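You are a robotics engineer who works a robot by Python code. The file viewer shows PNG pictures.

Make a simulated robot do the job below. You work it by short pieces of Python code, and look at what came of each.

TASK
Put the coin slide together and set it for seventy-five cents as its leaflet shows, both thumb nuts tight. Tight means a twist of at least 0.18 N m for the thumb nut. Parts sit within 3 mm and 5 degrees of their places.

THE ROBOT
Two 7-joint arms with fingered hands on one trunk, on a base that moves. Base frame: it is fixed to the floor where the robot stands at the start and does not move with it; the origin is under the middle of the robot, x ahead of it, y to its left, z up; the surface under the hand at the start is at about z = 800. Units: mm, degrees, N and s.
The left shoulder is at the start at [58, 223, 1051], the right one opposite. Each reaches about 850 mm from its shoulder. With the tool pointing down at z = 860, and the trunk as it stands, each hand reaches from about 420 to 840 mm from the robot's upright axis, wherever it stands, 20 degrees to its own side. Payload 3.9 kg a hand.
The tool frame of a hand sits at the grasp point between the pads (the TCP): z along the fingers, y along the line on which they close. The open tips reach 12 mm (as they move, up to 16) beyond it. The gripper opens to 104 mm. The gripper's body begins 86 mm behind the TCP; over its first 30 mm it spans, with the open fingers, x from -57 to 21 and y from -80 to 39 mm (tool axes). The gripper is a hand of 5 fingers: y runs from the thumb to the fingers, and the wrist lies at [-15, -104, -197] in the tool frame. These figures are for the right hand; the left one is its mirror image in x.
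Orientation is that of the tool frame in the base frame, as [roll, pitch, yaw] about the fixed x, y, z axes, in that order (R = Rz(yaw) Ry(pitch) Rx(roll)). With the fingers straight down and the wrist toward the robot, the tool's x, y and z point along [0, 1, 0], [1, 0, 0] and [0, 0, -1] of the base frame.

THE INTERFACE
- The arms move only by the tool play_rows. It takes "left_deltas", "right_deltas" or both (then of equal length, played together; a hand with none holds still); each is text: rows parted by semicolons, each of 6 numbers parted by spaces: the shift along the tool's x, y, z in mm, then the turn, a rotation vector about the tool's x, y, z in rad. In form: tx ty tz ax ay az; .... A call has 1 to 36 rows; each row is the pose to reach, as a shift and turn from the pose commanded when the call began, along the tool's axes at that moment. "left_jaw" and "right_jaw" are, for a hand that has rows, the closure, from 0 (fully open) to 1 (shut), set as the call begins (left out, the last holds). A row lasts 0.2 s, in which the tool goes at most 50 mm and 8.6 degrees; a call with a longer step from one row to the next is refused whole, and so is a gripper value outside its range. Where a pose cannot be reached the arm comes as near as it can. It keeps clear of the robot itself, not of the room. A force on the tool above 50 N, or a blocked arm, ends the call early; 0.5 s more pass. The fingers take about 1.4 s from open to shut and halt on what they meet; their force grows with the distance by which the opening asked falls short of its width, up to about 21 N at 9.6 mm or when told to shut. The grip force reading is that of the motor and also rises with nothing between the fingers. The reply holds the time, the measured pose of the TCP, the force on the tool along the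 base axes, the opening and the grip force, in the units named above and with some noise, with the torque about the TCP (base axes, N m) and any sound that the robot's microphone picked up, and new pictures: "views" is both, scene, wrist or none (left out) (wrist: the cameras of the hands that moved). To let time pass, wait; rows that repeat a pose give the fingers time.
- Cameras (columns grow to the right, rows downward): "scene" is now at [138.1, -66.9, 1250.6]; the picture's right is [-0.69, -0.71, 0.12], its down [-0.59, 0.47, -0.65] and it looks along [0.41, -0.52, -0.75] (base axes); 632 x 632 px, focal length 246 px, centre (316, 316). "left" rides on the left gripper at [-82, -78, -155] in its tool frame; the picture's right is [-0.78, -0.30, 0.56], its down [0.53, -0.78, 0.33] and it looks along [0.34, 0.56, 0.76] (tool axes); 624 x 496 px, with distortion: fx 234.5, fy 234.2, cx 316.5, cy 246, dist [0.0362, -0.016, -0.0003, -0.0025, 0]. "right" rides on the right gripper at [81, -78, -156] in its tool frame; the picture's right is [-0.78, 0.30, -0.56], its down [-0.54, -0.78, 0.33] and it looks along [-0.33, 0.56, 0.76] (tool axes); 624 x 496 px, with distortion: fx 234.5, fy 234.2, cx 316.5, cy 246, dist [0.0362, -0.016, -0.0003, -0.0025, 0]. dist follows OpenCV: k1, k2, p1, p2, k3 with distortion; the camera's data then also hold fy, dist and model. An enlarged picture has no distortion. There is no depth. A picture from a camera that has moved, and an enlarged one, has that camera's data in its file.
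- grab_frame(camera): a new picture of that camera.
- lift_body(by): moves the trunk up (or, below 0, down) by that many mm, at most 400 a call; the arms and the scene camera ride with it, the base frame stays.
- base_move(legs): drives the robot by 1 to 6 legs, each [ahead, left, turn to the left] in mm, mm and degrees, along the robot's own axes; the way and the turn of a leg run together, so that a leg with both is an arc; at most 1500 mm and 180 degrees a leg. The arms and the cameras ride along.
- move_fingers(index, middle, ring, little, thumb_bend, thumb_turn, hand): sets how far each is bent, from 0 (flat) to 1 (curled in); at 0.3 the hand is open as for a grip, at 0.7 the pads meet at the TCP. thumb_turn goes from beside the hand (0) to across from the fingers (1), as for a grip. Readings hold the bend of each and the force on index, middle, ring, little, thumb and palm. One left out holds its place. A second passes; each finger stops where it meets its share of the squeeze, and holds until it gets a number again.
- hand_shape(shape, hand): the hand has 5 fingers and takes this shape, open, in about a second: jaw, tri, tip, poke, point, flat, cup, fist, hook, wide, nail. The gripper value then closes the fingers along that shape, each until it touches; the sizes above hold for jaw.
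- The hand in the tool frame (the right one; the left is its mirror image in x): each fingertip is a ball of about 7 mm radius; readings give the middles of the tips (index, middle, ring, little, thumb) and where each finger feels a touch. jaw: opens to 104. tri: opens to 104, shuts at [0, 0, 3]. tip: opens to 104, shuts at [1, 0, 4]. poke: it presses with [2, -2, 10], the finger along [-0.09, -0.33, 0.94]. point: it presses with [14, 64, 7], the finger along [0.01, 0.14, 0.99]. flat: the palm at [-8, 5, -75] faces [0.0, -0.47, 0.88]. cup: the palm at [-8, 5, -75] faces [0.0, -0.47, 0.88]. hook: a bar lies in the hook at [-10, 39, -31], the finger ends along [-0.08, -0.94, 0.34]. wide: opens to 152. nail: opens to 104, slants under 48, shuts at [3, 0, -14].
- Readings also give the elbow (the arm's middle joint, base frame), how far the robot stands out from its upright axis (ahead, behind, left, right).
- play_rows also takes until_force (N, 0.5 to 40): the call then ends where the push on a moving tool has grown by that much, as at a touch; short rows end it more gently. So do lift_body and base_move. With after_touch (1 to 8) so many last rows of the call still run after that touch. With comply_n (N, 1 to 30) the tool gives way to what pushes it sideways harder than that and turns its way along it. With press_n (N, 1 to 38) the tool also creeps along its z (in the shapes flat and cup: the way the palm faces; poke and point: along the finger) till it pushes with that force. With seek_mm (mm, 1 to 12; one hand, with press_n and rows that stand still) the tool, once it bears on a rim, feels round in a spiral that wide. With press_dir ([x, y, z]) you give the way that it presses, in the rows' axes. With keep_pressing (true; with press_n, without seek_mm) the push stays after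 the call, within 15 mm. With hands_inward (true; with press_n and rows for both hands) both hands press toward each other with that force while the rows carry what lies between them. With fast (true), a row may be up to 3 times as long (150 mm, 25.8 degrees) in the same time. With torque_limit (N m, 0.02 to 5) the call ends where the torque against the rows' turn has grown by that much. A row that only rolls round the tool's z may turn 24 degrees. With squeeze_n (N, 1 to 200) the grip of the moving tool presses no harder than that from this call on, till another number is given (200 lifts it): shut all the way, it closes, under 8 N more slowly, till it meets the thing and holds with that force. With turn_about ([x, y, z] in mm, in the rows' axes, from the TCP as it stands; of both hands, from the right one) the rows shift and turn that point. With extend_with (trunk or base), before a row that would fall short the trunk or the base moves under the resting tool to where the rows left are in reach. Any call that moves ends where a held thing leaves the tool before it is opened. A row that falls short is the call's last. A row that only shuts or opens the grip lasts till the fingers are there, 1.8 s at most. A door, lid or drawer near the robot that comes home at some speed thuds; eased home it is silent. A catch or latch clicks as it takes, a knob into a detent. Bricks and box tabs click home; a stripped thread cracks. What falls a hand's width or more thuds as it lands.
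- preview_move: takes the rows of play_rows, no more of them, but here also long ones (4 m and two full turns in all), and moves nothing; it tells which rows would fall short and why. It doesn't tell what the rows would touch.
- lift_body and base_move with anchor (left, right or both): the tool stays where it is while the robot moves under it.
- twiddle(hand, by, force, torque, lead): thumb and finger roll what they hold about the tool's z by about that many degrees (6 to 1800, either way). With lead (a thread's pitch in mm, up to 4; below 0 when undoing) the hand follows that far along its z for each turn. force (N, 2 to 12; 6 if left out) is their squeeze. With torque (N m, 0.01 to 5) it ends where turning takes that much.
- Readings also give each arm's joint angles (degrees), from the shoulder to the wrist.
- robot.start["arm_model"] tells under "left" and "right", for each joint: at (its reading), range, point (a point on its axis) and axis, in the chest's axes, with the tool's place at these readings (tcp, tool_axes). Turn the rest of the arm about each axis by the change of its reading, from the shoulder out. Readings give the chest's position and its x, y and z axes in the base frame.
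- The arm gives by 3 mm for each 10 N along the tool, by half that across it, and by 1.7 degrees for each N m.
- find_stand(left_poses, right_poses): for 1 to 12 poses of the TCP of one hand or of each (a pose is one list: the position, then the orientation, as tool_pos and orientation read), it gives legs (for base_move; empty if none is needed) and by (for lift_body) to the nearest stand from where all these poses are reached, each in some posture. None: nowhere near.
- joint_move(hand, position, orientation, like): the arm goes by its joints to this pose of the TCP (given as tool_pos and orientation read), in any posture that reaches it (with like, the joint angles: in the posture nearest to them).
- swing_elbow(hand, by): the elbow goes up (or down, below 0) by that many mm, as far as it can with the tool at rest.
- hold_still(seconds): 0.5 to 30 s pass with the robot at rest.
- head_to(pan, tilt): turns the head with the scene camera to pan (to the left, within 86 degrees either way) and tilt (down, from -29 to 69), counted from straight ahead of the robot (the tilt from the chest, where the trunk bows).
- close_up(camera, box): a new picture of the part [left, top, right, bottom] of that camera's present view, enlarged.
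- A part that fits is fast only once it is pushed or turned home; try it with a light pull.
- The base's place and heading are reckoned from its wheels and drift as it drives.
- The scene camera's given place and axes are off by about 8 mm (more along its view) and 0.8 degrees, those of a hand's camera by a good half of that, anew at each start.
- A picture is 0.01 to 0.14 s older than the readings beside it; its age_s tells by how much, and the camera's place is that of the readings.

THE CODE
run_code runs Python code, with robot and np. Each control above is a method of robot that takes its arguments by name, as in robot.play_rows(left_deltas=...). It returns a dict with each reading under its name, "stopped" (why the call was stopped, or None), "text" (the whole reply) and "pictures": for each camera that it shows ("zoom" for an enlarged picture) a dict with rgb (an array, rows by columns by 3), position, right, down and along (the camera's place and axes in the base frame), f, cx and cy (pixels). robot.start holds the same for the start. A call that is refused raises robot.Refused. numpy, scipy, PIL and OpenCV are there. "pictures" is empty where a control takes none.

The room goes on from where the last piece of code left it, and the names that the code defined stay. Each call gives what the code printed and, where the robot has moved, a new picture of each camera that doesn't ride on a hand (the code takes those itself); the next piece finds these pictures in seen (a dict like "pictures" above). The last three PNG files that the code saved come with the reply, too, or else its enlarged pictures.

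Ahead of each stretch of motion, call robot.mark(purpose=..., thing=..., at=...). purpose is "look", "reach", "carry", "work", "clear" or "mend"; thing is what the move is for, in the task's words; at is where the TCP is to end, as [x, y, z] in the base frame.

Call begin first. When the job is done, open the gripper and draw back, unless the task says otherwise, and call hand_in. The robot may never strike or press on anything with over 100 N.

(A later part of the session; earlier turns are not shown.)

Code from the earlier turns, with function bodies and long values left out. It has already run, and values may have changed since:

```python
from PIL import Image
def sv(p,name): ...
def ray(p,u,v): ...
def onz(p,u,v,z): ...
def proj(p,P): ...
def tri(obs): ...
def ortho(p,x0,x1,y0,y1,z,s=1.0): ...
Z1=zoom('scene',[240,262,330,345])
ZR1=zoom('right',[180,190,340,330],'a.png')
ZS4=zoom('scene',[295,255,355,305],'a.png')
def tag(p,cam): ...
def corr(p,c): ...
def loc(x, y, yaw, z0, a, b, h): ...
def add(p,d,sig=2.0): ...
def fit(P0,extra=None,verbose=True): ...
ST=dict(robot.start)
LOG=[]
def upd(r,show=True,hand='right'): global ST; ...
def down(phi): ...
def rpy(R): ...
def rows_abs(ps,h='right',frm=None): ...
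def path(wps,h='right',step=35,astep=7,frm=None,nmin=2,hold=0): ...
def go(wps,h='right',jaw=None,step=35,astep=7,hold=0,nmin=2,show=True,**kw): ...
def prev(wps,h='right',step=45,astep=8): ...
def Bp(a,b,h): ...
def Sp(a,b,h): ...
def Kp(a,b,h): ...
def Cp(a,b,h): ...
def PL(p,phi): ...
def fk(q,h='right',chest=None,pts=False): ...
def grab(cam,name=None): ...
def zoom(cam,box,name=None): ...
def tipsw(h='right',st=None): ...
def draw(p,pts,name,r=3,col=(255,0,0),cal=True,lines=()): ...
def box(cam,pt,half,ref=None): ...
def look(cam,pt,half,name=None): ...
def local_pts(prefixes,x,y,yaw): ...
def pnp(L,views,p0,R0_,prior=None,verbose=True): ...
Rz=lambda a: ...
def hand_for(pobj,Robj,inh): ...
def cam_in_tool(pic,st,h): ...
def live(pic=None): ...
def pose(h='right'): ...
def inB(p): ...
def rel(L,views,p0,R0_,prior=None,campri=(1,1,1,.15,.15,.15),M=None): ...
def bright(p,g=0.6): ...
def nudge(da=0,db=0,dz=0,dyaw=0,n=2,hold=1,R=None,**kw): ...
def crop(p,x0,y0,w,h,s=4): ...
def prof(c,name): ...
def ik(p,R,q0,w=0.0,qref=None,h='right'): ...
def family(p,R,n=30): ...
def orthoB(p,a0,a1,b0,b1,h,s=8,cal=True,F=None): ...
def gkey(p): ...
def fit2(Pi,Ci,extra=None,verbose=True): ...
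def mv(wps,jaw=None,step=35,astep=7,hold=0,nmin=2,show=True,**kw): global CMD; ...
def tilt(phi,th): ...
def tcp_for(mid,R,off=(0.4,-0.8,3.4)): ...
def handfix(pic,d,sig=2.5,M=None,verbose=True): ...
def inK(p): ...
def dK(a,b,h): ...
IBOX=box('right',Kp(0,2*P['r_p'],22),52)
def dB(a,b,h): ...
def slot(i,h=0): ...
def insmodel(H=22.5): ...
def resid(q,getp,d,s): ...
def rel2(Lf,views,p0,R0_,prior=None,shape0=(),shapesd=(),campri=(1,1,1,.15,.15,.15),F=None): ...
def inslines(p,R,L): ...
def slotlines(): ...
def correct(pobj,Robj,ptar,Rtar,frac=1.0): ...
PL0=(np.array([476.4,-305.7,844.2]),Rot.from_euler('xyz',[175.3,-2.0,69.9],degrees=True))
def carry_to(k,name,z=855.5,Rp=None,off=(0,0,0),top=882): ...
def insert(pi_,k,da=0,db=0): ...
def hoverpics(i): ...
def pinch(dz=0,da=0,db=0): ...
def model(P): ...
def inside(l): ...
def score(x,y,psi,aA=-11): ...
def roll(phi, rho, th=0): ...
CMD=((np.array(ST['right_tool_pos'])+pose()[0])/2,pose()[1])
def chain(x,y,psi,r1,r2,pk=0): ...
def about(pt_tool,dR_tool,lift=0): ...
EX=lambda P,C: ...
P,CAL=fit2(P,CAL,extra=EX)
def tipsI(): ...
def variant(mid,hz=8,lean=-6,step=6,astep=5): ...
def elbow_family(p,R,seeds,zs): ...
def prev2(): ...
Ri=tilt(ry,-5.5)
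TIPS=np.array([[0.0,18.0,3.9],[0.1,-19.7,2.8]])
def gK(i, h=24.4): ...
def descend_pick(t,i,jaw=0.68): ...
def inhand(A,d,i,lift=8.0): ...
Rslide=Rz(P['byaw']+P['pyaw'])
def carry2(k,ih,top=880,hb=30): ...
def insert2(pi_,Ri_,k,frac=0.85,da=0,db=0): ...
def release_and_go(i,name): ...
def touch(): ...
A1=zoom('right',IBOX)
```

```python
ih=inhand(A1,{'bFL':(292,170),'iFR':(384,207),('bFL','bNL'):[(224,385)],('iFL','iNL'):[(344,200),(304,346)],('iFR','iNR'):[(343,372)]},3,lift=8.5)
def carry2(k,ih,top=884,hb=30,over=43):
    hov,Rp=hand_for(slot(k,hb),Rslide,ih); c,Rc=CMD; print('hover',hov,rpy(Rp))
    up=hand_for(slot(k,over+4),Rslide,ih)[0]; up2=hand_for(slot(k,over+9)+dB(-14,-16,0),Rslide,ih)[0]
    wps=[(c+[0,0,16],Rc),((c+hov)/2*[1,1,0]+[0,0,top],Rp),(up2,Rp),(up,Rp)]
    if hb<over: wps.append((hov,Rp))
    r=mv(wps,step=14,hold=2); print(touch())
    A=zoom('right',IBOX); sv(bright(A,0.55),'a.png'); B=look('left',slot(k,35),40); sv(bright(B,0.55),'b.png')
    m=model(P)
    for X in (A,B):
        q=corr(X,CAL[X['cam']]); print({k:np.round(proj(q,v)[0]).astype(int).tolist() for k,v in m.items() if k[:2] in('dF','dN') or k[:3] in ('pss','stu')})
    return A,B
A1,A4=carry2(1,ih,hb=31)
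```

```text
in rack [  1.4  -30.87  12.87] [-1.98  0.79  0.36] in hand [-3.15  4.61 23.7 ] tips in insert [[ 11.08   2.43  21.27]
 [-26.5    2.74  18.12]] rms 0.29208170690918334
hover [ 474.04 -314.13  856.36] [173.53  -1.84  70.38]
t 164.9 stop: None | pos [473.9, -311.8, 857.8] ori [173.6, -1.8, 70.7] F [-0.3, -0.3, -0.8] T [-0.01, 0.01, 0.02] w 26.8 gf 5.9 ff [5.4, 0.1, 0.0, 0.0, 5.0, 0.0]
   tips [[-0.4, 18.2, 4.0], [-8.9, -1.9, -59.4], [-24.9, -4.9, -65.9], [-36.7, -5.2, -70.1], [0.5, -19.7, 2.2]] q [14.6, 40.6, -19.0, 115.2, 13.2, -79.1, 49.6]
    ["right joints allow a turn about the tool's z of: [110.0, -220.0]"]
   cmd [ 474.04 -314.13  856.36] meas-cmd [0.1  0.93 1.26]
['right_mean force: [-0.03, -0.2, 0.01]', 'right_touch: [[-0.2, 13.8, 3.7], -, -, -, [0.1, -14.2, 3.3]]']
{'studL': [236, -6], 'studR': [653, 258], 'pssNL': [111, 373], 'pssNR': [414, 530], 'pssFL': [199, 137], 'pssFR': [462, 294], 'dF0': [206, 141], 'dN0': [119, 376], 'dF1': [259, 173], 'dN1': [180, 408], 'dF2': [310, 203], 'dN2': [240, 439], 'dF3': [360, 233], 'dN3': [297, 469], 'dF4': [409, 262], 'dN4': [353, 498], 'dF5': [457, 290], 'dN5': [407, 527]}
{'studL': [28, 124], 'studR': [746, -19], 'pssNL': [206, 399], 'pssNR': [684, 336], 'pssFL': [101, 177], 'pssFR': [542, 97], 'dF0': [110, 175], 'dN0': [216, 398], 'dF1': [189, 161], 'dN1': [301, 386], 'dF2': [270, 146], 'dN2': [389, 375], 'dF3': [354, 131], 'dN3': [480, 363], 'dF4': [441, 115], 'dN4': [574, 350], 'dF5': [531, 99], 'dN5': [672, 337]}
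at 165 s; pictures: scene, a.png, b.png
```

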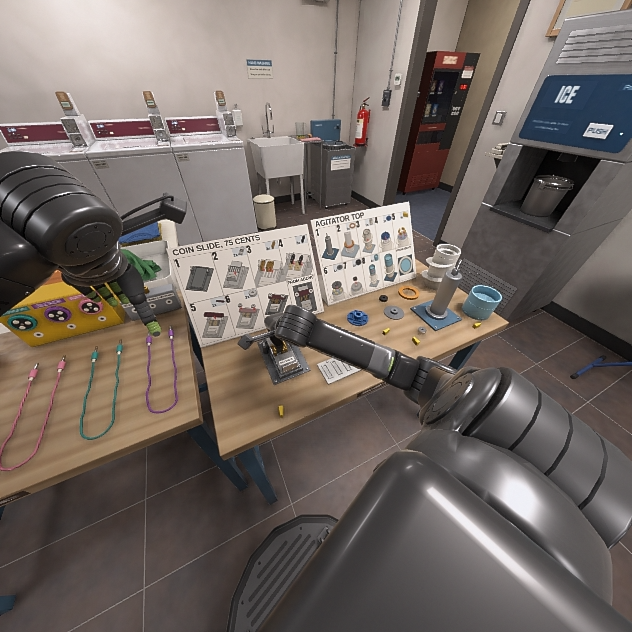

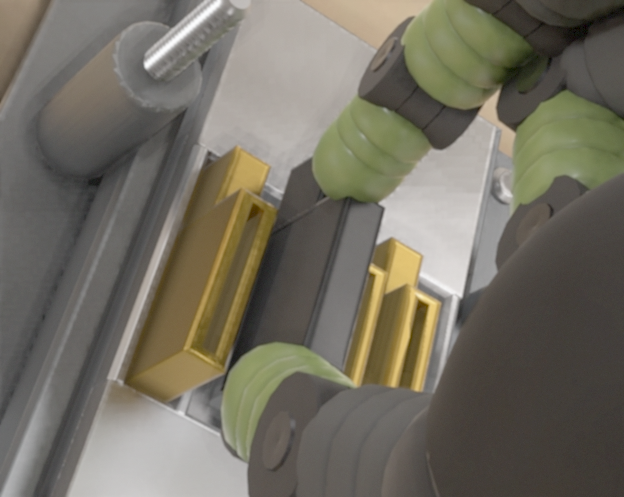

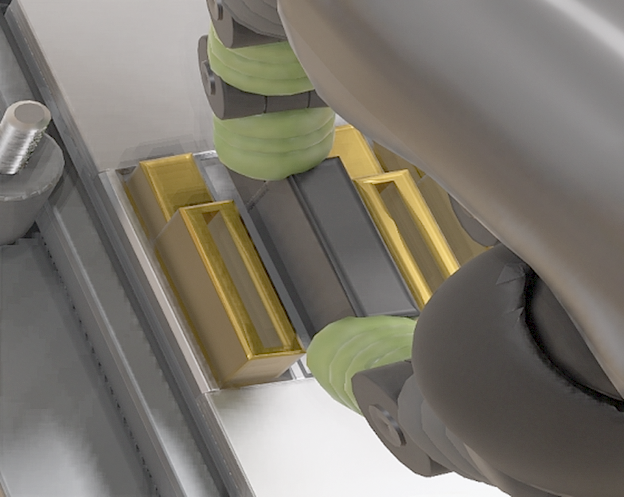

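```python
vR=(A1,dict(pssFL=(196,144),pssNL=(107,379),dN1=(180,412),pssFR=(463,297)),{'bFL':(292,170),'iFR':(384,207),('bFL','bNL'):[(236,350)],('iFL','iNL'):[(344,200),(304,346)],('iFR','iNR'):[(343,372)]},2.5)
vL=(A4,dict(pssFL=(98,172),pssNL=(205,392),studL=(31,114),dN1=(295,379)),{('bFL','bNL'):[(245,205),(305,335)],('iFL','iNL'):[(287,178),(357,315)],'iFR':(341,156),'iNR':(420,315)},2.5)
pi_,Ri_,qs,L=rel2(insmodel,[vR,vL],slot(1,31.5),Rslide,prior=(3,3,0.8,5,5,3),shape0=(21.8,),shapesd=(.4,))
print('slot',inB(slot(1)))
draw(bright(qs[1]),[model(P)['studL']],'b.png',cal=False,lines=inslines(pi_,Ri_,L))
```

```text
in base [10.57 10.81 32.46] rpy [ 0.48 -0.42 -0.52] shape [21.93] sd [0.45 0.49 0.8  0.89 1.   0.63 0.38] rms 0.68 cams [[0.0, -0.4, 0.5, 0.0, 0.0, 0.1], [-0.2, 0.5, -0.1, -0.1, 0.0, -0.0]]
slot [ 9.82 10.62  0.  ]
at 165 s; pictures: b.png
```

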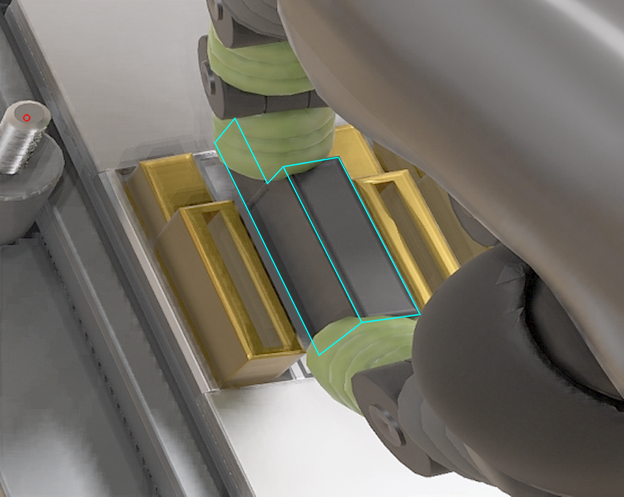

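```python
A1,A4=insert2(pi_,Ri_,1,frac=0.5,da=-0.2); print(touch())
```

```text
t 168.1 stop: stopped in row 13 (right hand): the force on the tool changed by as much as was asked; the commanded pose now lies on the row's line, as far along as the tool got | pos [474.2, -312.9, 842.7] ori [173.3, -1.9, 70.6] F [1.0, 0.0, 1.9] T [-0.07, -0.07, 0.02] w 26.8 gf 6.5 ff [7.5, 0.0, 0.0, 0.1, 5.0, 0.1]
   tips [[-0.4, 18.2, 4.0], [-8.9, -1.9, -59.4], [-24.9, -4.9, -65.9], [-36.7, -5.2, -70.1], [0.5, -19.7, 2.2]] q [13.3, 40.0, -19.4, 113.8, 11.8, -76.8, 49.9]
    ["right joints allow a turn about the tool's z of: [110.0, -220.0]", "stopped in row 13 (right hand): the force on the tool changed by as much as was asked; the commanded pose now lies on the row's line, as far along as the tool got"]
   cmd [ 473.17 -313.95  843.47] meas-cmd [ 0.6   0.09 -0.03]
bottom at 19.576064283146934
['right_touch: [[-1.0, 15.5, 6.5], -, -, -, [-0.1, -13.8, 2.8]]']
at 168 s; pictures: scene, a.png, b.png
```

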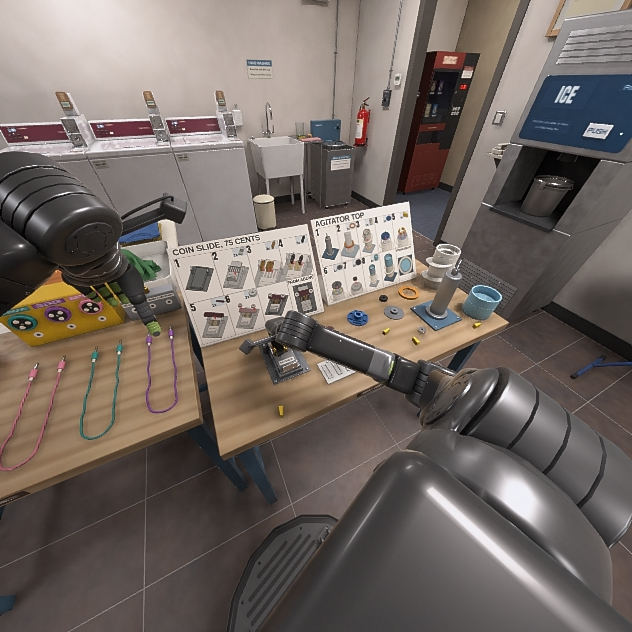

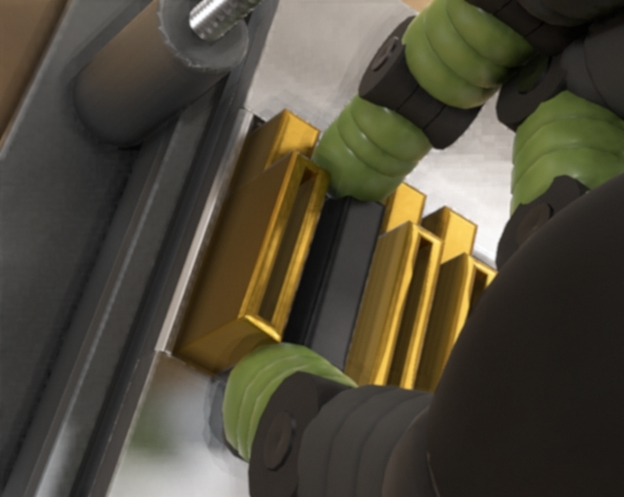

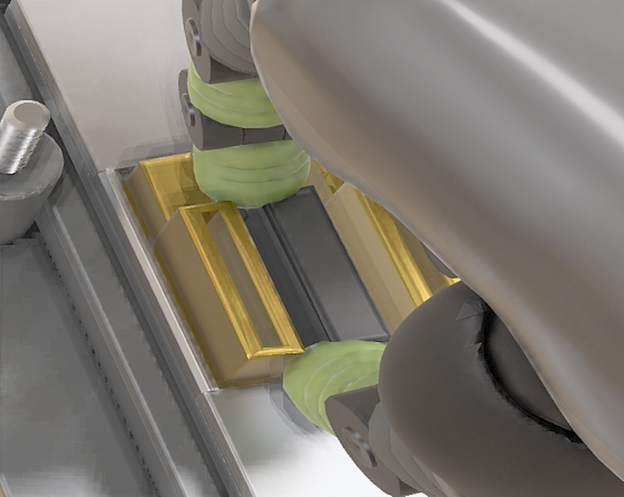

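```python
r=release_and_go(4,'second black blank')
A1,A4=hoverpics(4); sv(bright(A1,0.5),'a.png')
```

```text
cmd [ 473.17 -313.95  843.87] meas-cmd [-0.08 -0.05  0.02]
t 173.0 stop: None | pos [289.2, -491.7, 839.9] ori [174.4, -0.2, 71.1] F [0.0, -0.2, 0.1] T [-0.02, -0.02, -0.01] w 33.5 gf 0.1 ff [0.0, 0.0, 0.0, 0.0, 0.1, 0.0]
   tips [[0.4, 23.1, 3.8], [-8.2, -3.7, -47.6], [-25.2, -6.4, -55.2], [-35.6, -8.5, -62.1], [0.3, -24.1, 3.3]] q [-48.0, 47.2, 35.9, 124.2, 35.7, -50.2, 31.4]
    ["right joints allow a turn about the tool's z of: [80.0, -220.0]"]
   cmd [ 287.62 -491.11  841.8 ] meas-cmd [ 1.75 -0.16 -1.37]
{'rpNL': [-773, 17], 'i4NL': [263, 354], 't4NL': [282, 214], 'rpNR': [254, 533], 'i4NR': [298, 373], 't4NR': [313, 233], 'rpFL': [-408, -333], 'i4FL': [312, 198], 't4FL': [302, 153], 'rpFR': [363, 160], 'i4FR': [344, 218], 't4FR': [332, 172]}
at 173 s; pictures: scene, b.png, a.png
```

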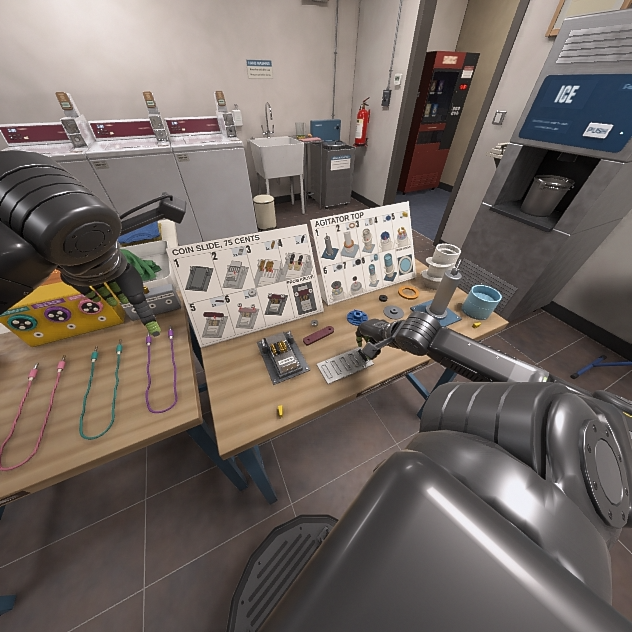

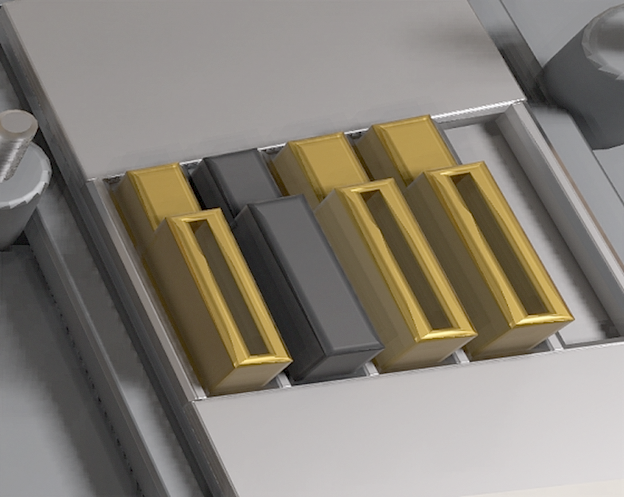

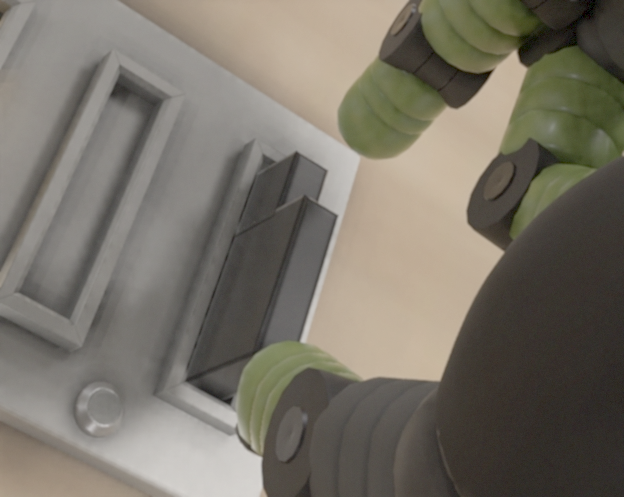

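```python
d=dict(t4FL=(296,152),t4FR=(327,172),i4FL=(304,195),i4FR=(338,216))
p,R,q=handfix(A1,d)
t=inK(p+R.apply(TIPS)); print(t)
d=dK(-5.95-t[:,0].mean()-0.3,-2*P['r_p']+0.3-t[:,1].mean(),0); c=CMD[0]+d
zc=828.9
r=mv([(c+[0,0,-3],Ri),(c*[1,1,0]+[0,0,zc],Ri)],step=2.2,until_force=2.0,hold=1); print(touch())
A1=look('right',Kp(0,-2*P['r_p'],24),55); sv(bright(A1,0.5),'a.png')
```

```text
hand [ 289.43 -491.95  841.09] [174.25  -0.06  71.07] fix [-0.1  -1.1   0.15  0.   -0.01  0.01] rms 0.39 actual-cmd [ 1.81 -0.84 -0.7 ]
[[ 14.9  -60.29  36.78]
 [-22.72 -60.32  34.09]]
t 175.0 stop: None | pos [286.5, -490.0, 827.7] ori [174.3, -0.1, 71.1] F [0.5, 0.4, 1.5] T [0.03, -0.04, 0.0] w 33.4 gf 0.0 ff [0.7, 0.1, 0.0, 0.0, 0.0, 0.0]
   tips [[0.4, 23.1, 3.8], [-8.2, -3.7, -47.6], [-25.2, -6.4, -55.2], [-35.6, -8.5, -62.1], [0.3, -24.1, 3.3]] q [-47.4, 46.1, 34.0, 123.1, 34.1, -48.6, 31.1]
    ["right joints allow a turn about the tool's z of: [260.0, -220.0]"]
   cmd [ 285.55 -489.93  828.9 ] meas-cmd [ 1.6   0.15 -0.91]
['right_touch: [[0.3, 23.0, 11.2], -, -, -, -]']
at 175 s; pictures: scene, a.png
```

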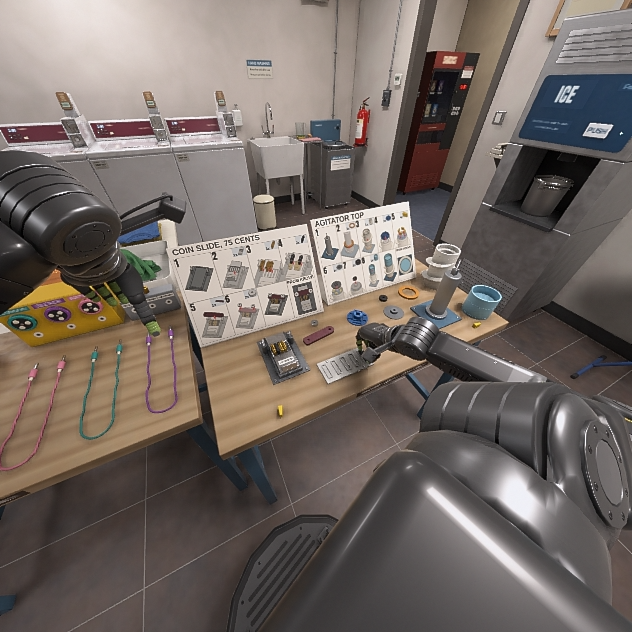

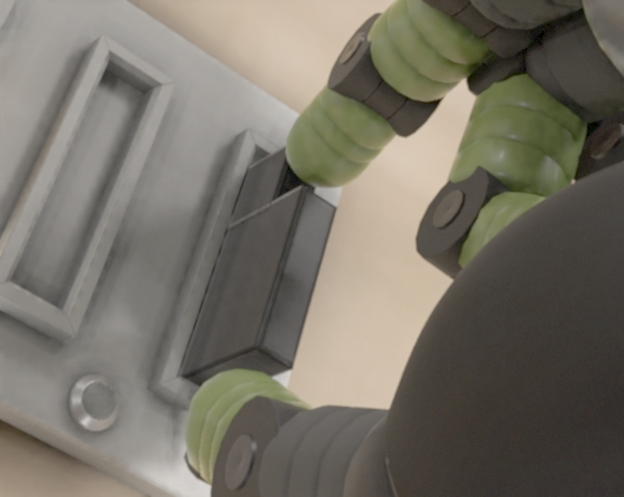

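```python
r=mv([(CMD[0]+dK(0.3,0.4,0.9),Ri)],jaw=1.0,squeeze_n=6.5,hold=8); print(touch())
A1=zoom('right',IBOX); sv(bright(A1,0.5),'b.png')
ok=25.5<ST['right_gripper_width']<28 and ST['right_gripper_force']>5
if ok:
    robot.mark(purpose='carry',thing='second black blank',at=[float(v) for v in PL0[0]+dB(0,-43.2,0)])
    r=mv([(CMD[0]+[0,0,9],Ri)],step=2.5,hold=2); print(touch())
    A1=zoom('right',IBOX); sv(bright(A1,0.5),'a.png')
```

```text
t 177.6 stop: None | pos [287.3, -489.1, 830.2] ori [174.4, -0.1, 71.1] F [0.0, 0.0, 0.7] T [0.0, 0.04, -0.01] w 23.7 gf 6.7 ff [5.8, 0.0, 0.0, 0.1, 5.2, 0.1]
   tips [[-0.2, 18.0, 3.2], [-7.9, -1.8, -59.1], [-25.4, -5.0, -65.4], [-37.1, -5.0, -70.8], [-0.4, -19.6, 2.8]] q [-47.3, 46.3, 34.1, 123.3, 34.2, -48.9, 31.2]
    ["right joints allow a turn about the tool's z of: [260.0, -220.0]"]
   cmd [ 285.97 -489.65  829.8 ] meas-cmd [ 1.34 -0.48  0.25]
['right_mean force: [-0.08, 0.16, 1.0]', 'right_touch: [[1.0, 14.4, 4.8], -, -, -, [0.6, -13.9, 2.9]]']
at 178 s; pictures: scene, b.png
```

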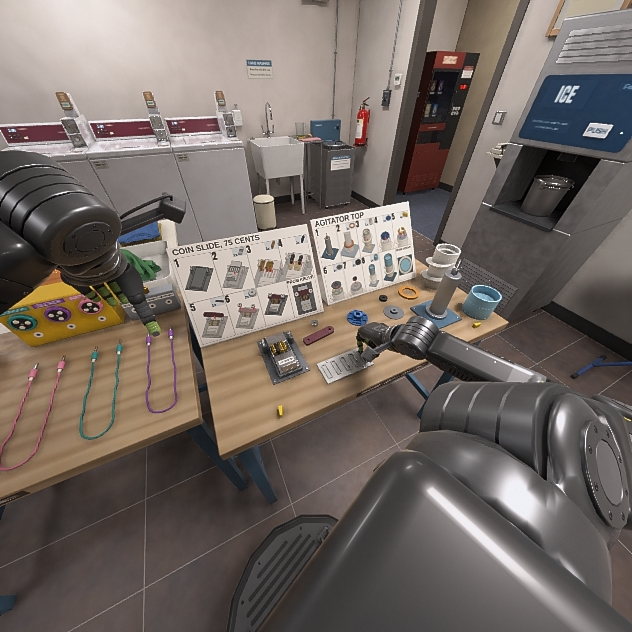

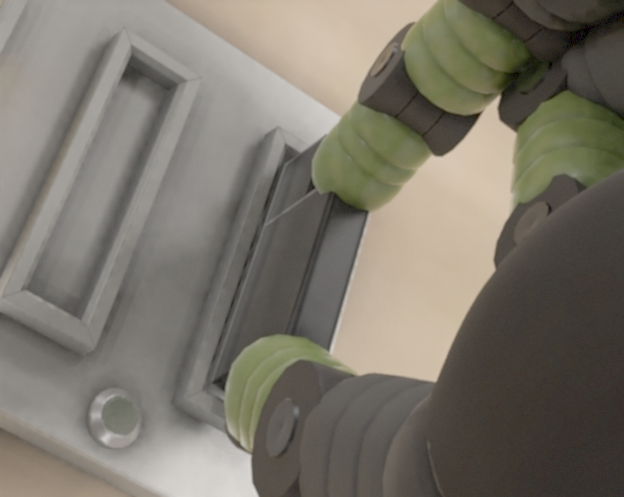

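```python
robot.mark(purpose='carry',thing='second black blank',at=[float(v) for v in PL0[0]+dB(0,-43.2,0)])
r=mv([(CMD[0]+[0,0,9],Ri)],step=2.5,hold=2); print(touch())
A1=zoom('right',IBOX); sv(bright(A1,0.5),'a.png')
```

```text
t 179.3 stop: None | pos [287.4, -489.1, 836.9] ori [174.4, -0.1, 71.1] F [-0.9, -0.8, 0.2] T [-0.01, -0.02, 0.0] w 23.7 gf 6.8 ff [5.9, 0.0, 0.0, 0.0, 5.2, 0.0]
   tips [[-0.2, 18.0, 3.2], [-7.9, -1.8, -59.1], [-25.4, -5.0, -65.4], [-37.1, -5.0, -70.8], [-0.4, -19.6, 2.8]] q [-47.9, 46.6, 35.5, 124.2, 35.2, -49.9, 31.2]
    ["right joints allow a turn about the tool's z of: [260.0, -220.0]"]
   cmd [ 285.97 -489.65  838.8 ] meas-cmd [ 1.68 -0.96 -1.15]
['right_mean force: [-0.27, 0.0, 0.05]', 'right_touch: [[-0.2, 14.9, 3.7], -, -, -, [-0.3, -14.3, 2.6]]']
at 179 s; pictures: scene, a.png
```

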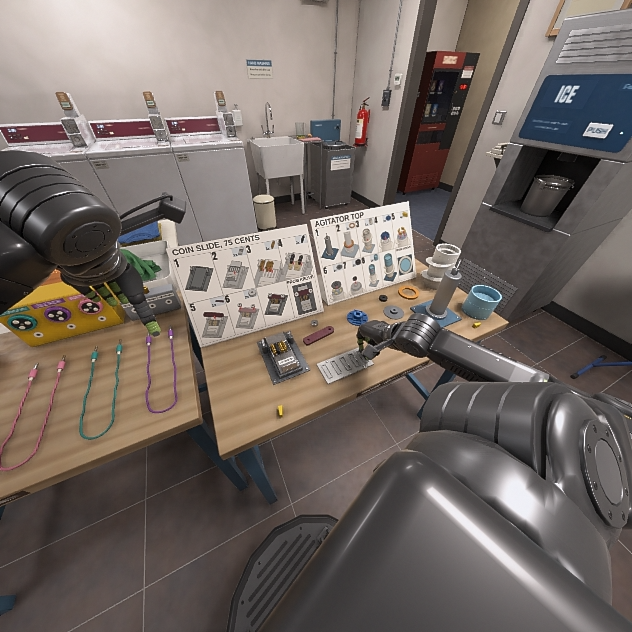

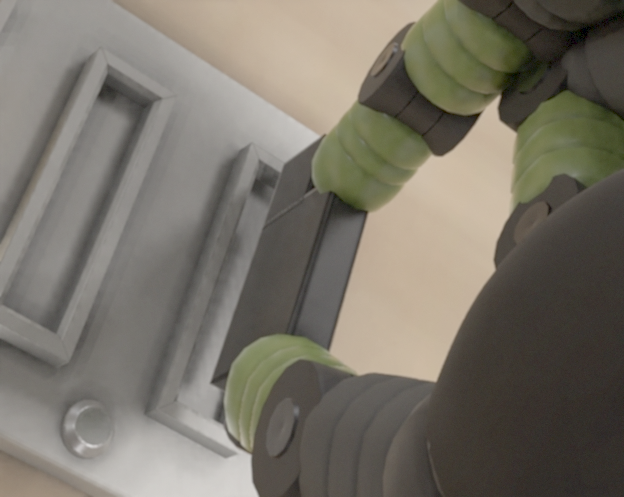

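```python
ih=inhand(A1,{'bNL':(212,381),'bFL':(283,165),'tFL':(326,134),('iFL','iNL'):[(334,196),(291,335)],('iFR','iNR'):[(368,213),(329,351)]},4,lift=8.5)
A1,A4=carry2(4,ih,hb=30,over=38)
```

```text
in rack [  2.6  -62.3   12.75] [-2.46  1.51 -0.92] in hand [-1.3   5.03 24.03] tips in insert [[ 10.31   0.55  21.65]
 [-27.23   0.14  17.97]] rms 0.5187071695273442
hover [ 461.86 -346.6   855.48] [172.72  -2.49  71.56]
t 184.8 stop: None | pos [461.3, -345.9, 856.4] ori [172.9, -2.7, 71.6] F [-0.8, 0.5, 0.5] T [0.03, 0.01, 0.01] w 23.1 gf 6.4 ff [6.1, 0.0, 0.1, 0.0, 5.6, 0.0]
   tips [[-0.2, 18.0, 3.2], [-7.9, -1.8, -59.1], [-25.4, -3.9, -65.2], [-37.1, -5.0, -70.8], [-1.1, -18.4, 3.0]] q [9.0, 47.0, -14.7, 116.1, 18.0, -72.6, 49.9]
    ["right joints allow a turn about the tool's z of: [210.0, -220.0]"]
   cmd [ 461.86 -346.6   855.48] meas-cmd [-0.18 -0.24  0.68]
['right_mean force: [-0.08, -0.1, -0.13]', 'right_touch: [[0.4, 14.8, 4.4], -, -, -, [-0.9, -13.4, 3.1]]']
{'studL': [34, -146], 'studR': [497, 150], 'pssNL': [-99, 253], 'pssNR': [237, 432], 'pssFL': [21, 25], 'pssFR': [310, 198], 'dF0': [28, 29], 'dN0': [-91, 257], 'dF1': [86, 64], 'dN1': [-23, 293], 'dF2': [143, 98], 'dN2': [44, 329], 'dF3': [198, 131], 'dN3': [108, 363], 'dF4': [252, 163], 'dN4': [170, 396], 'dF5': [304, 195], 'dN5': [231, 428]}
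{'studL': [23, 170], 'studR': [742, 25], 'pssNL': [202, 446], 'pssNR': [681, 381], 'pssFL': [96, 224], 'pssFR': [538, 142], 'dF0': [105, 222], 'dN0': [211, 444], 'dF1': [184, 208], 'dN1': [297, 433], 'dF2': [265, 192], 'dN2': [385, 421], 'dF3': [350, 177], 'dN3': [476, 408], 'dF4': [437, 161], 'dN4': [571, 396], 'dF5': [528, 144], 'dN5': [669, 382]}
at 185 s; pictures: scene, a.png, b.png
```

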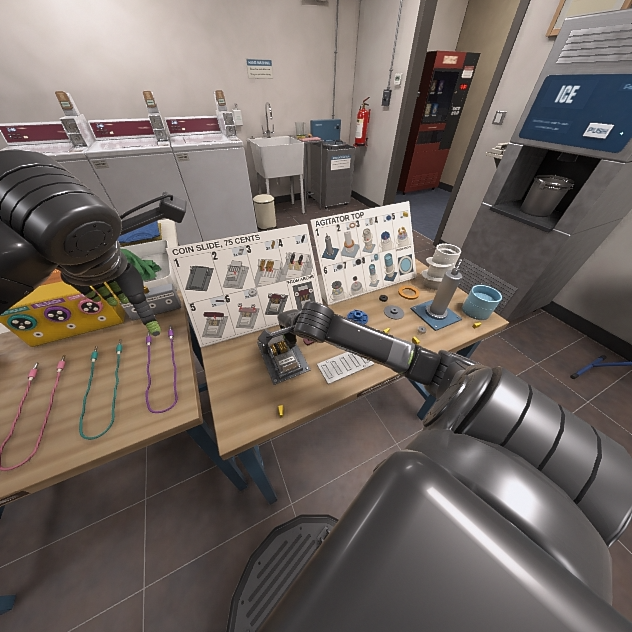

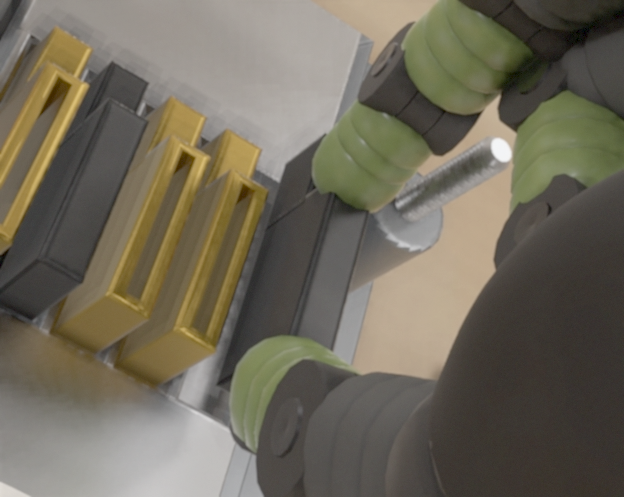

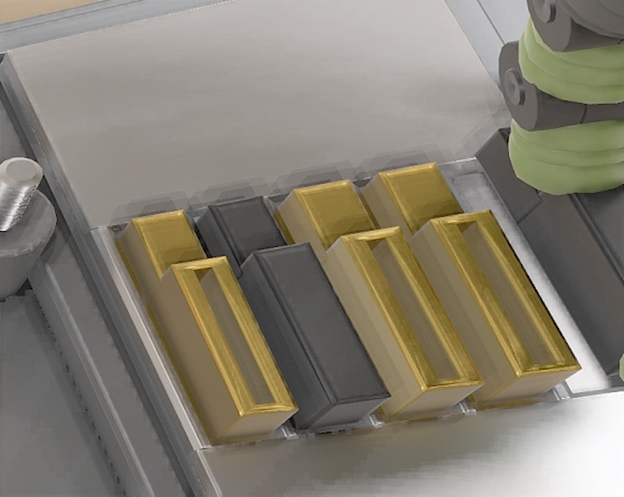

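```python
vR=(A1,dict(studR=(501,150),dN4=(168,397),dN3=(107,365),dN2=(42,331)),{'bNL':(216,383),'bFL':(286,165),'tFL':(327,134),('iFL','iNL'):[(335,196),(294,335)],('iFR','iNR'):[(368,213),(334,351)]},2.5)
vL=(A4,dict(pssFL=(89,228),pssNL=(196,449),studL=(20,170),dN4=(563,398),dN3=(468,412)),{'bFL':(475,155),'tFL':(497,129),('bFL','bNL'):[(520,228),(607,374)]},2.5)
pi_,Ri_,qs,L=rel2(insmodel,[vR,vL],slot(4,30.5),Rslide,prior=(3,3,0.8,4,4,3),shape0=(21.8,),shapesd=(.4,))
print('slot',inB(slot(4)))
draw(bright(qs[1]),[model(P)['studL']],'b.png',cal=False,lines=inslines(pi_,Ri_,L))
```

```text
in base [ 10.14 -23.22  31.02] rpy [-1.59  0.75  0.21] shape [21.68] sd [0.34 0.44 0.73 0.93 1.25 0.62 0.36] rms 0.52 cams [[-0.1, 0.1, 0.9, -0.0, -0.0, -0.0], [-0.1, -0.1, -0.3, 0.0, 0.1, -0.1]]
slot [  9.82 -21.78   0.  ]
at 185 s; pictures: b.png
```

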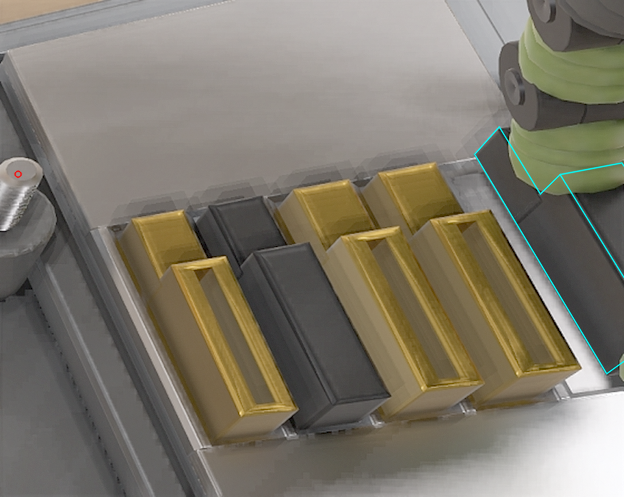

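```python
A1,A4=insert2(pi_,Ri_,4,frac=0.5,da=-0.2); print(touch()); sv(bright(A1,0.55),'a.png')
```

```text
t 187.7 stop: stopped in row 12 (right hand): the force on the tool changed by as much as was asked; the commanded pose now lies on the row's line, as far along as the tool got | pos [462.4, -345.2, 842.7] ori [172.4, -3.2, 71.5] F [-0.5, -0.2, 1.9] T [-0.01, -0.01, 0.03] w 23.3 gf 6.2 ff [7.3, 0.1, 0.0, 0.0, 5.5, 0.0]
   tips [[-0.2, 18.0, 3.2], [-7.9, -1.8, -59.1], [-25.4, -3.9, -65.2], [-37.1, -5.0, -70.8], [-0.1, -17.8, 2.8]] q [7.7, 46.1, -14.9, 115.1, 16.5, -70.3, 50.3]
    ["right joints allow a turn about the tool's z of: [210.0, -220.0]", "stopped in row 12 (right hand): the force on the tool changed by as much as was asked; the commanded pose now lies on the row's line, as far along as the tool got"]
   cmd [ 461.62 -345.28  843.67] meas-cmd [-0.04  0.16  0.03]
bottom at 19.202708181803246
['right_touch: [[0.0, 16.1, 4.2], -, -, -, [0.9, -12.9, 3.2]]']
at 188 s; pictures: scene, b.png, a.png
```

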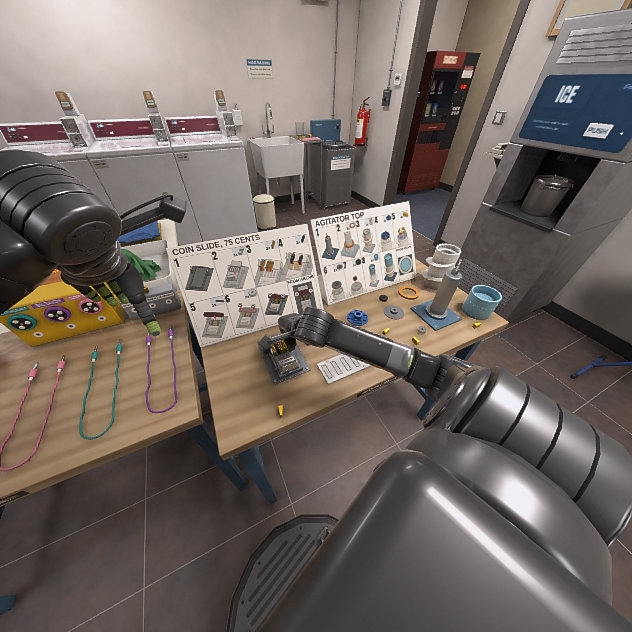

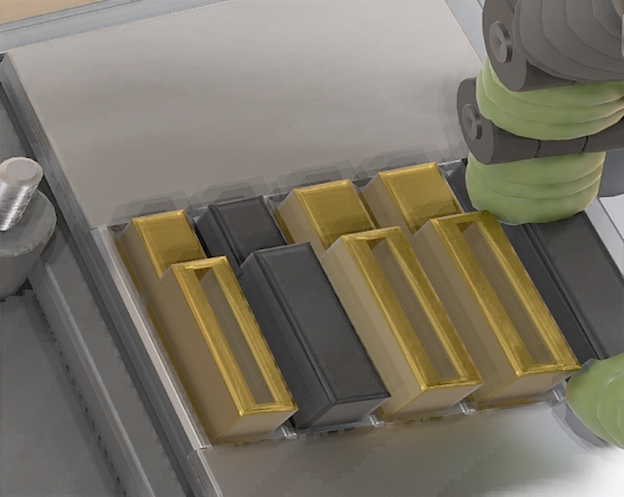

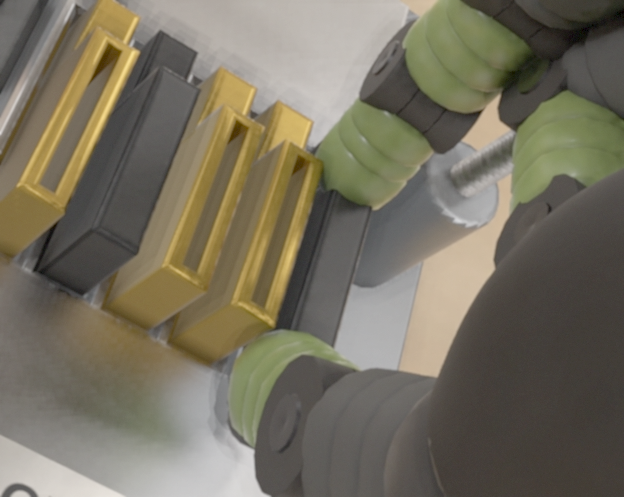

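```python
im1=orthoB(ZS4,-25,25,-65,65,P['c_h'],6,F=Cp); im2=orthoB(ZR1,-25,25,-65,65,P['c_h'],6,F=Cp)
Image.fromarray(np.vstack([im1,im2])).save('a.png')
# bar thickness and post height
q=corr(ZS4,CAL['scene'])
pt=onz(q,300,409,P['z0']+P['c_h']); 
draw(crop(ZS4,60,250,460,250,2),[Cp(-13,b,h) for b in (-30,0,30) for h in (P['c_h'],2,0,-2)],'b.png',r=2)
c1=crop(Z1,290,90,110,170,4)
draw(c1,[Bp(P['b_ua'],-P['b_ub'],h) for h in (58.1,40,38,36,34,32)]+[Bp(P['b_ua'],-P['b_ub']+s,h) for s in (-2.5,2.5) for h in (45,)]+[Bp(P['b_ua'],-P['b_ub']+s,35) for s in (-7,7)],'c.png',r=2)
```

```text
at 188 s; pictures: a.png, b.png, c.png
```

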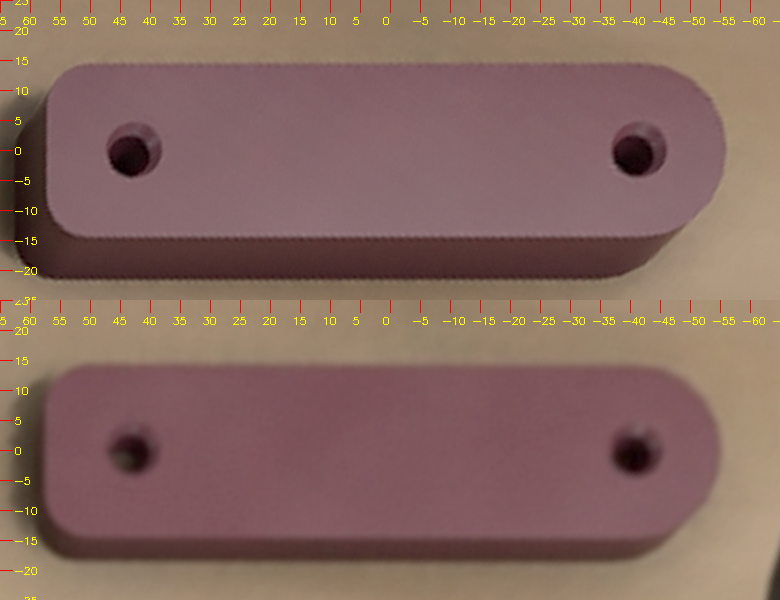

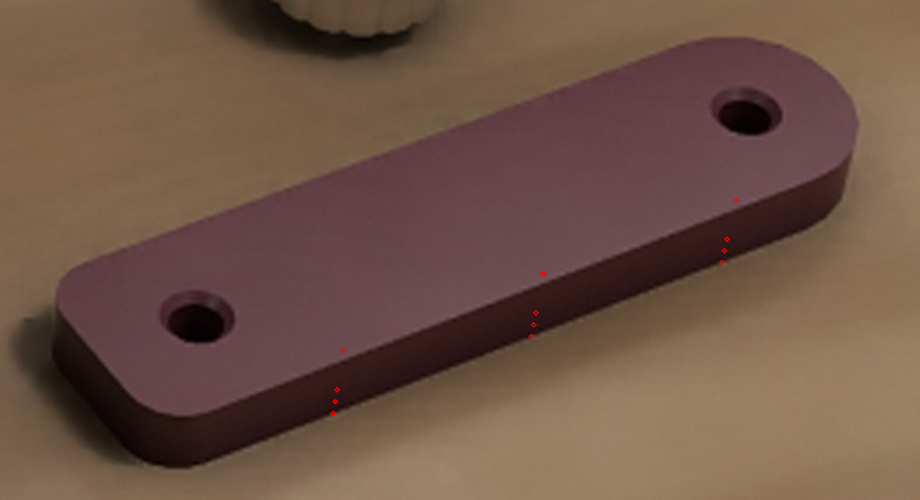

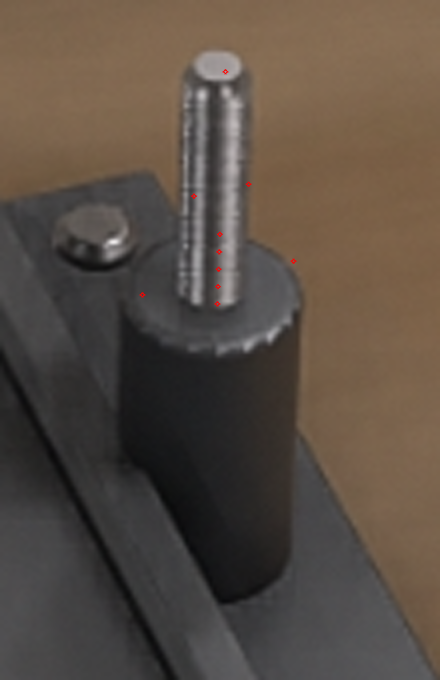

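```python
c,Rc=CMD
robot.mark(purpose='clear',thing='second black blank',at=[float(v) for v in c+[0,0,30]])
mv([(c+[0,0,0.4],Rc)],jaw=0.68,show=False)
Rbar=down(P['cyaw']); gC=Cp(0.8,2,9.8)
robot.mark(purpose='reach',thing='bar',at=[float(v) for v in gC])
r=mv([(c+[0,0,12],Rc),(c+[0,0,36]+dB(0,-4,0),Rc),(Cp(-3,40,78),Rbar),(Cp(0.8,6,58),Rbar)],step=25,hold=0)
r=upd(robot.hand_shape(shape='tri',hand='right'))
r=mv([(gC+[0,0,20],Rbar)],jaw=0.60,step=10,hold=2)
A1=look('right',Cp(0,10,9),80,'a.png'); q=corr(A1,CAL['right']); print(proj(q,[Cp(0,42,P['c_h']),Cp(0,-42,P['c_h']),model(P)['n1']]))
A4=look('left',slot(2,30),42); sv(bright(A4),'b.png')
A3=look('scene',Cp(0,0,9),36,'c.png')
```

```text
cmd [ 461.62 -345.28  844.07] meas-cmd [-0.05  0.17 -0.55]
t 191.4 stop: None | pos [447.2, -455.1, 860.5] ori [179.8, -0.2, 79.3] F [-0.2, 0.0, 0.6] T [-0.01, -0.02, 0.01] w 34.5 gf 0.0 ff [0.0, 0.0, 0.0, 0.0, 0.0, 0.1]
   tips [[0.5, 24.3, 4.0], [-8.9, -4.1, -48.0], [-24.9, -6.6, -55.4], [-36.3, -8.5, -61.4], [0.1, -23.6, 2.5]] q [3.8, 61.2, -4.7, 104.4, 44.4, -61.9, 29.2]
    ["right joints allow a turn about the tool's z of: [80.0, -180.0]"]
   cmd [ 446.78 -456.2   860.24] meas-cmd [-0.28  0.75  0.36]
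t 192.3 stop: None | pos [447.3, -454.7, 860.6] ori [179.8, -0.2, 79.3] F [-0.6, 0.0, -0.4] T [0.01, 0.02, -0.01] w 98.5 gf 0.0 ff [0.0, 0.0, 0.1, 0.0, 0.1, 0.1]
   tips [[6.3, 56.7, 3.2], [-9.0, 54.8, 5.5], [-24.9, -6.6, -55.4], [-36.3, -8.5, -61.4], [0.2, -58.5, 2.1]] q [3.8, 61.1, -4.7, 104.4, 44.3, -61.9, 29.3]
t 194.2 stop: None | pos [445.2, -459.3, 832.4] ori [179.8, -0.2, 79.3] F [-0.8, -0.6, 0.0] T [0.04, 0.0, 0.02] w 39.7 gf 0.0 ff [0.0, 0.0, 0.0, 0.0, 0.0, 0.0]
   tips [[8.8, 27.7, 5.5], [-9.2, 27.4, 3.5], [-24.9, -6.6, -55.4], [-35.8, -7.9, -62.5], [0.3, -27.7, 2.9]] q [2.6, 59.1, -5.9, 101.4, 42.4, -58.3, 28.0]
    ["right joints allow a turn about the tool's z of: [90.0, -180.0]"]
   cmd [ 446.03 -460.13  832.04] meas-cmd [-0.01  0.7   0.2 ]
[[191.79 180.48]
 [480.22 348.21]
 [462.56 121.53]]
at 194 s; pictures: scene, a.png, b.png, c.png
```

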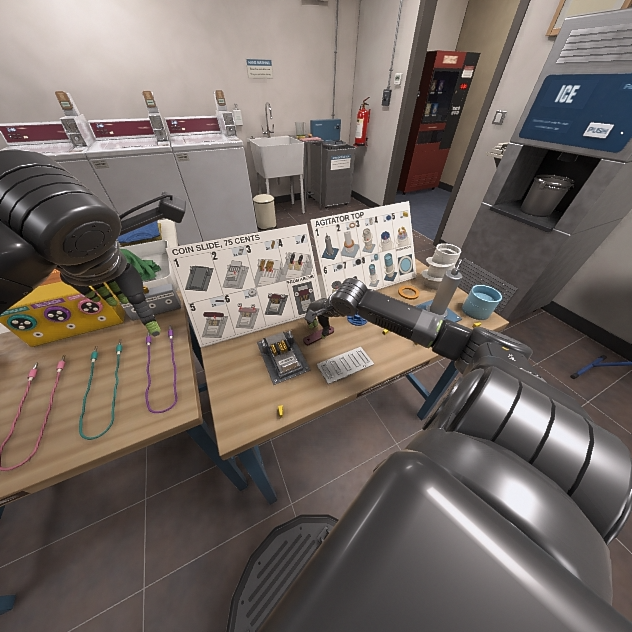

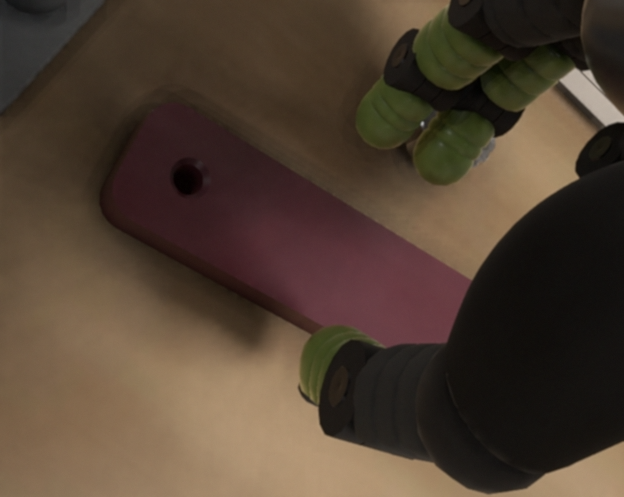

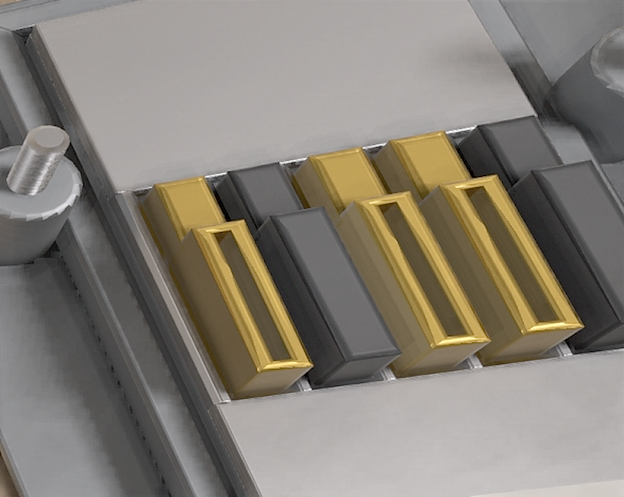

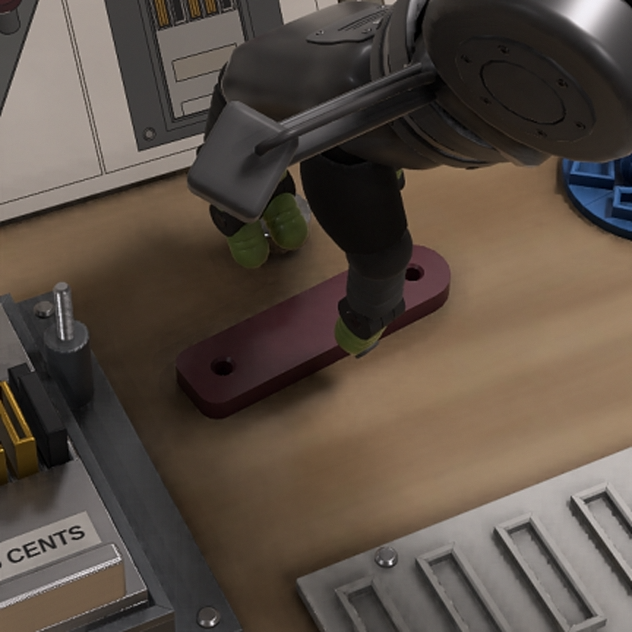

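```python
gC=Cp(0.2,3,9.8)
r=mv([(gC+[0,0,8],Rbar),(gC+[0,0,-2.5],Rbar)],jaw=0.64,step=2.5,until_force=2.0); print(touch())
A1=look('right',Cp(0,10,9),80,'b.png')
```

```text
t 196.6 stop: stopped in row 9 (right hand): the force on the tool changed by as much as was asked; the commanded pose now lies on the row's line, as far along as the tool got | pos [445.5, -460.1, 815.5] ori [179.8, -0.2, 79.3] F [0.0, 0.2, 0.2] T [0.0, 0.01, 0.01] w 38.8 gf 0.1 ff [0.0, 0.4, 0.0, 0.1, 0.0, 0.1]
   tips [[8.7, 26.1, 4.3], [-8.8, 25.7, 3.8], [-24.9, -6.6, -55.4], [-35.8, -7.9, -62.5], [0.1, -27.4, 3.4]] q [2.1, 57.7, -6.7, 100.0, 40.9, -56.5, 27.6]
    ["right joints allow a turn about the tool's z of: [200.0, -170.0]", "stopped in row 9 (right hand): the force on the tool changed by as much as was asked; the commanded pose now lies on the row's line, as far along as the tool got"]
   cmd [ 445.63 -459.04  815.5 ] meas-cmd [ 0.26 -1.36  0.04]
['right_touch: [-, [-10.4, 39.8, 1.3], -, -, -]']
at 197 s; pictures: scene, b.png
```

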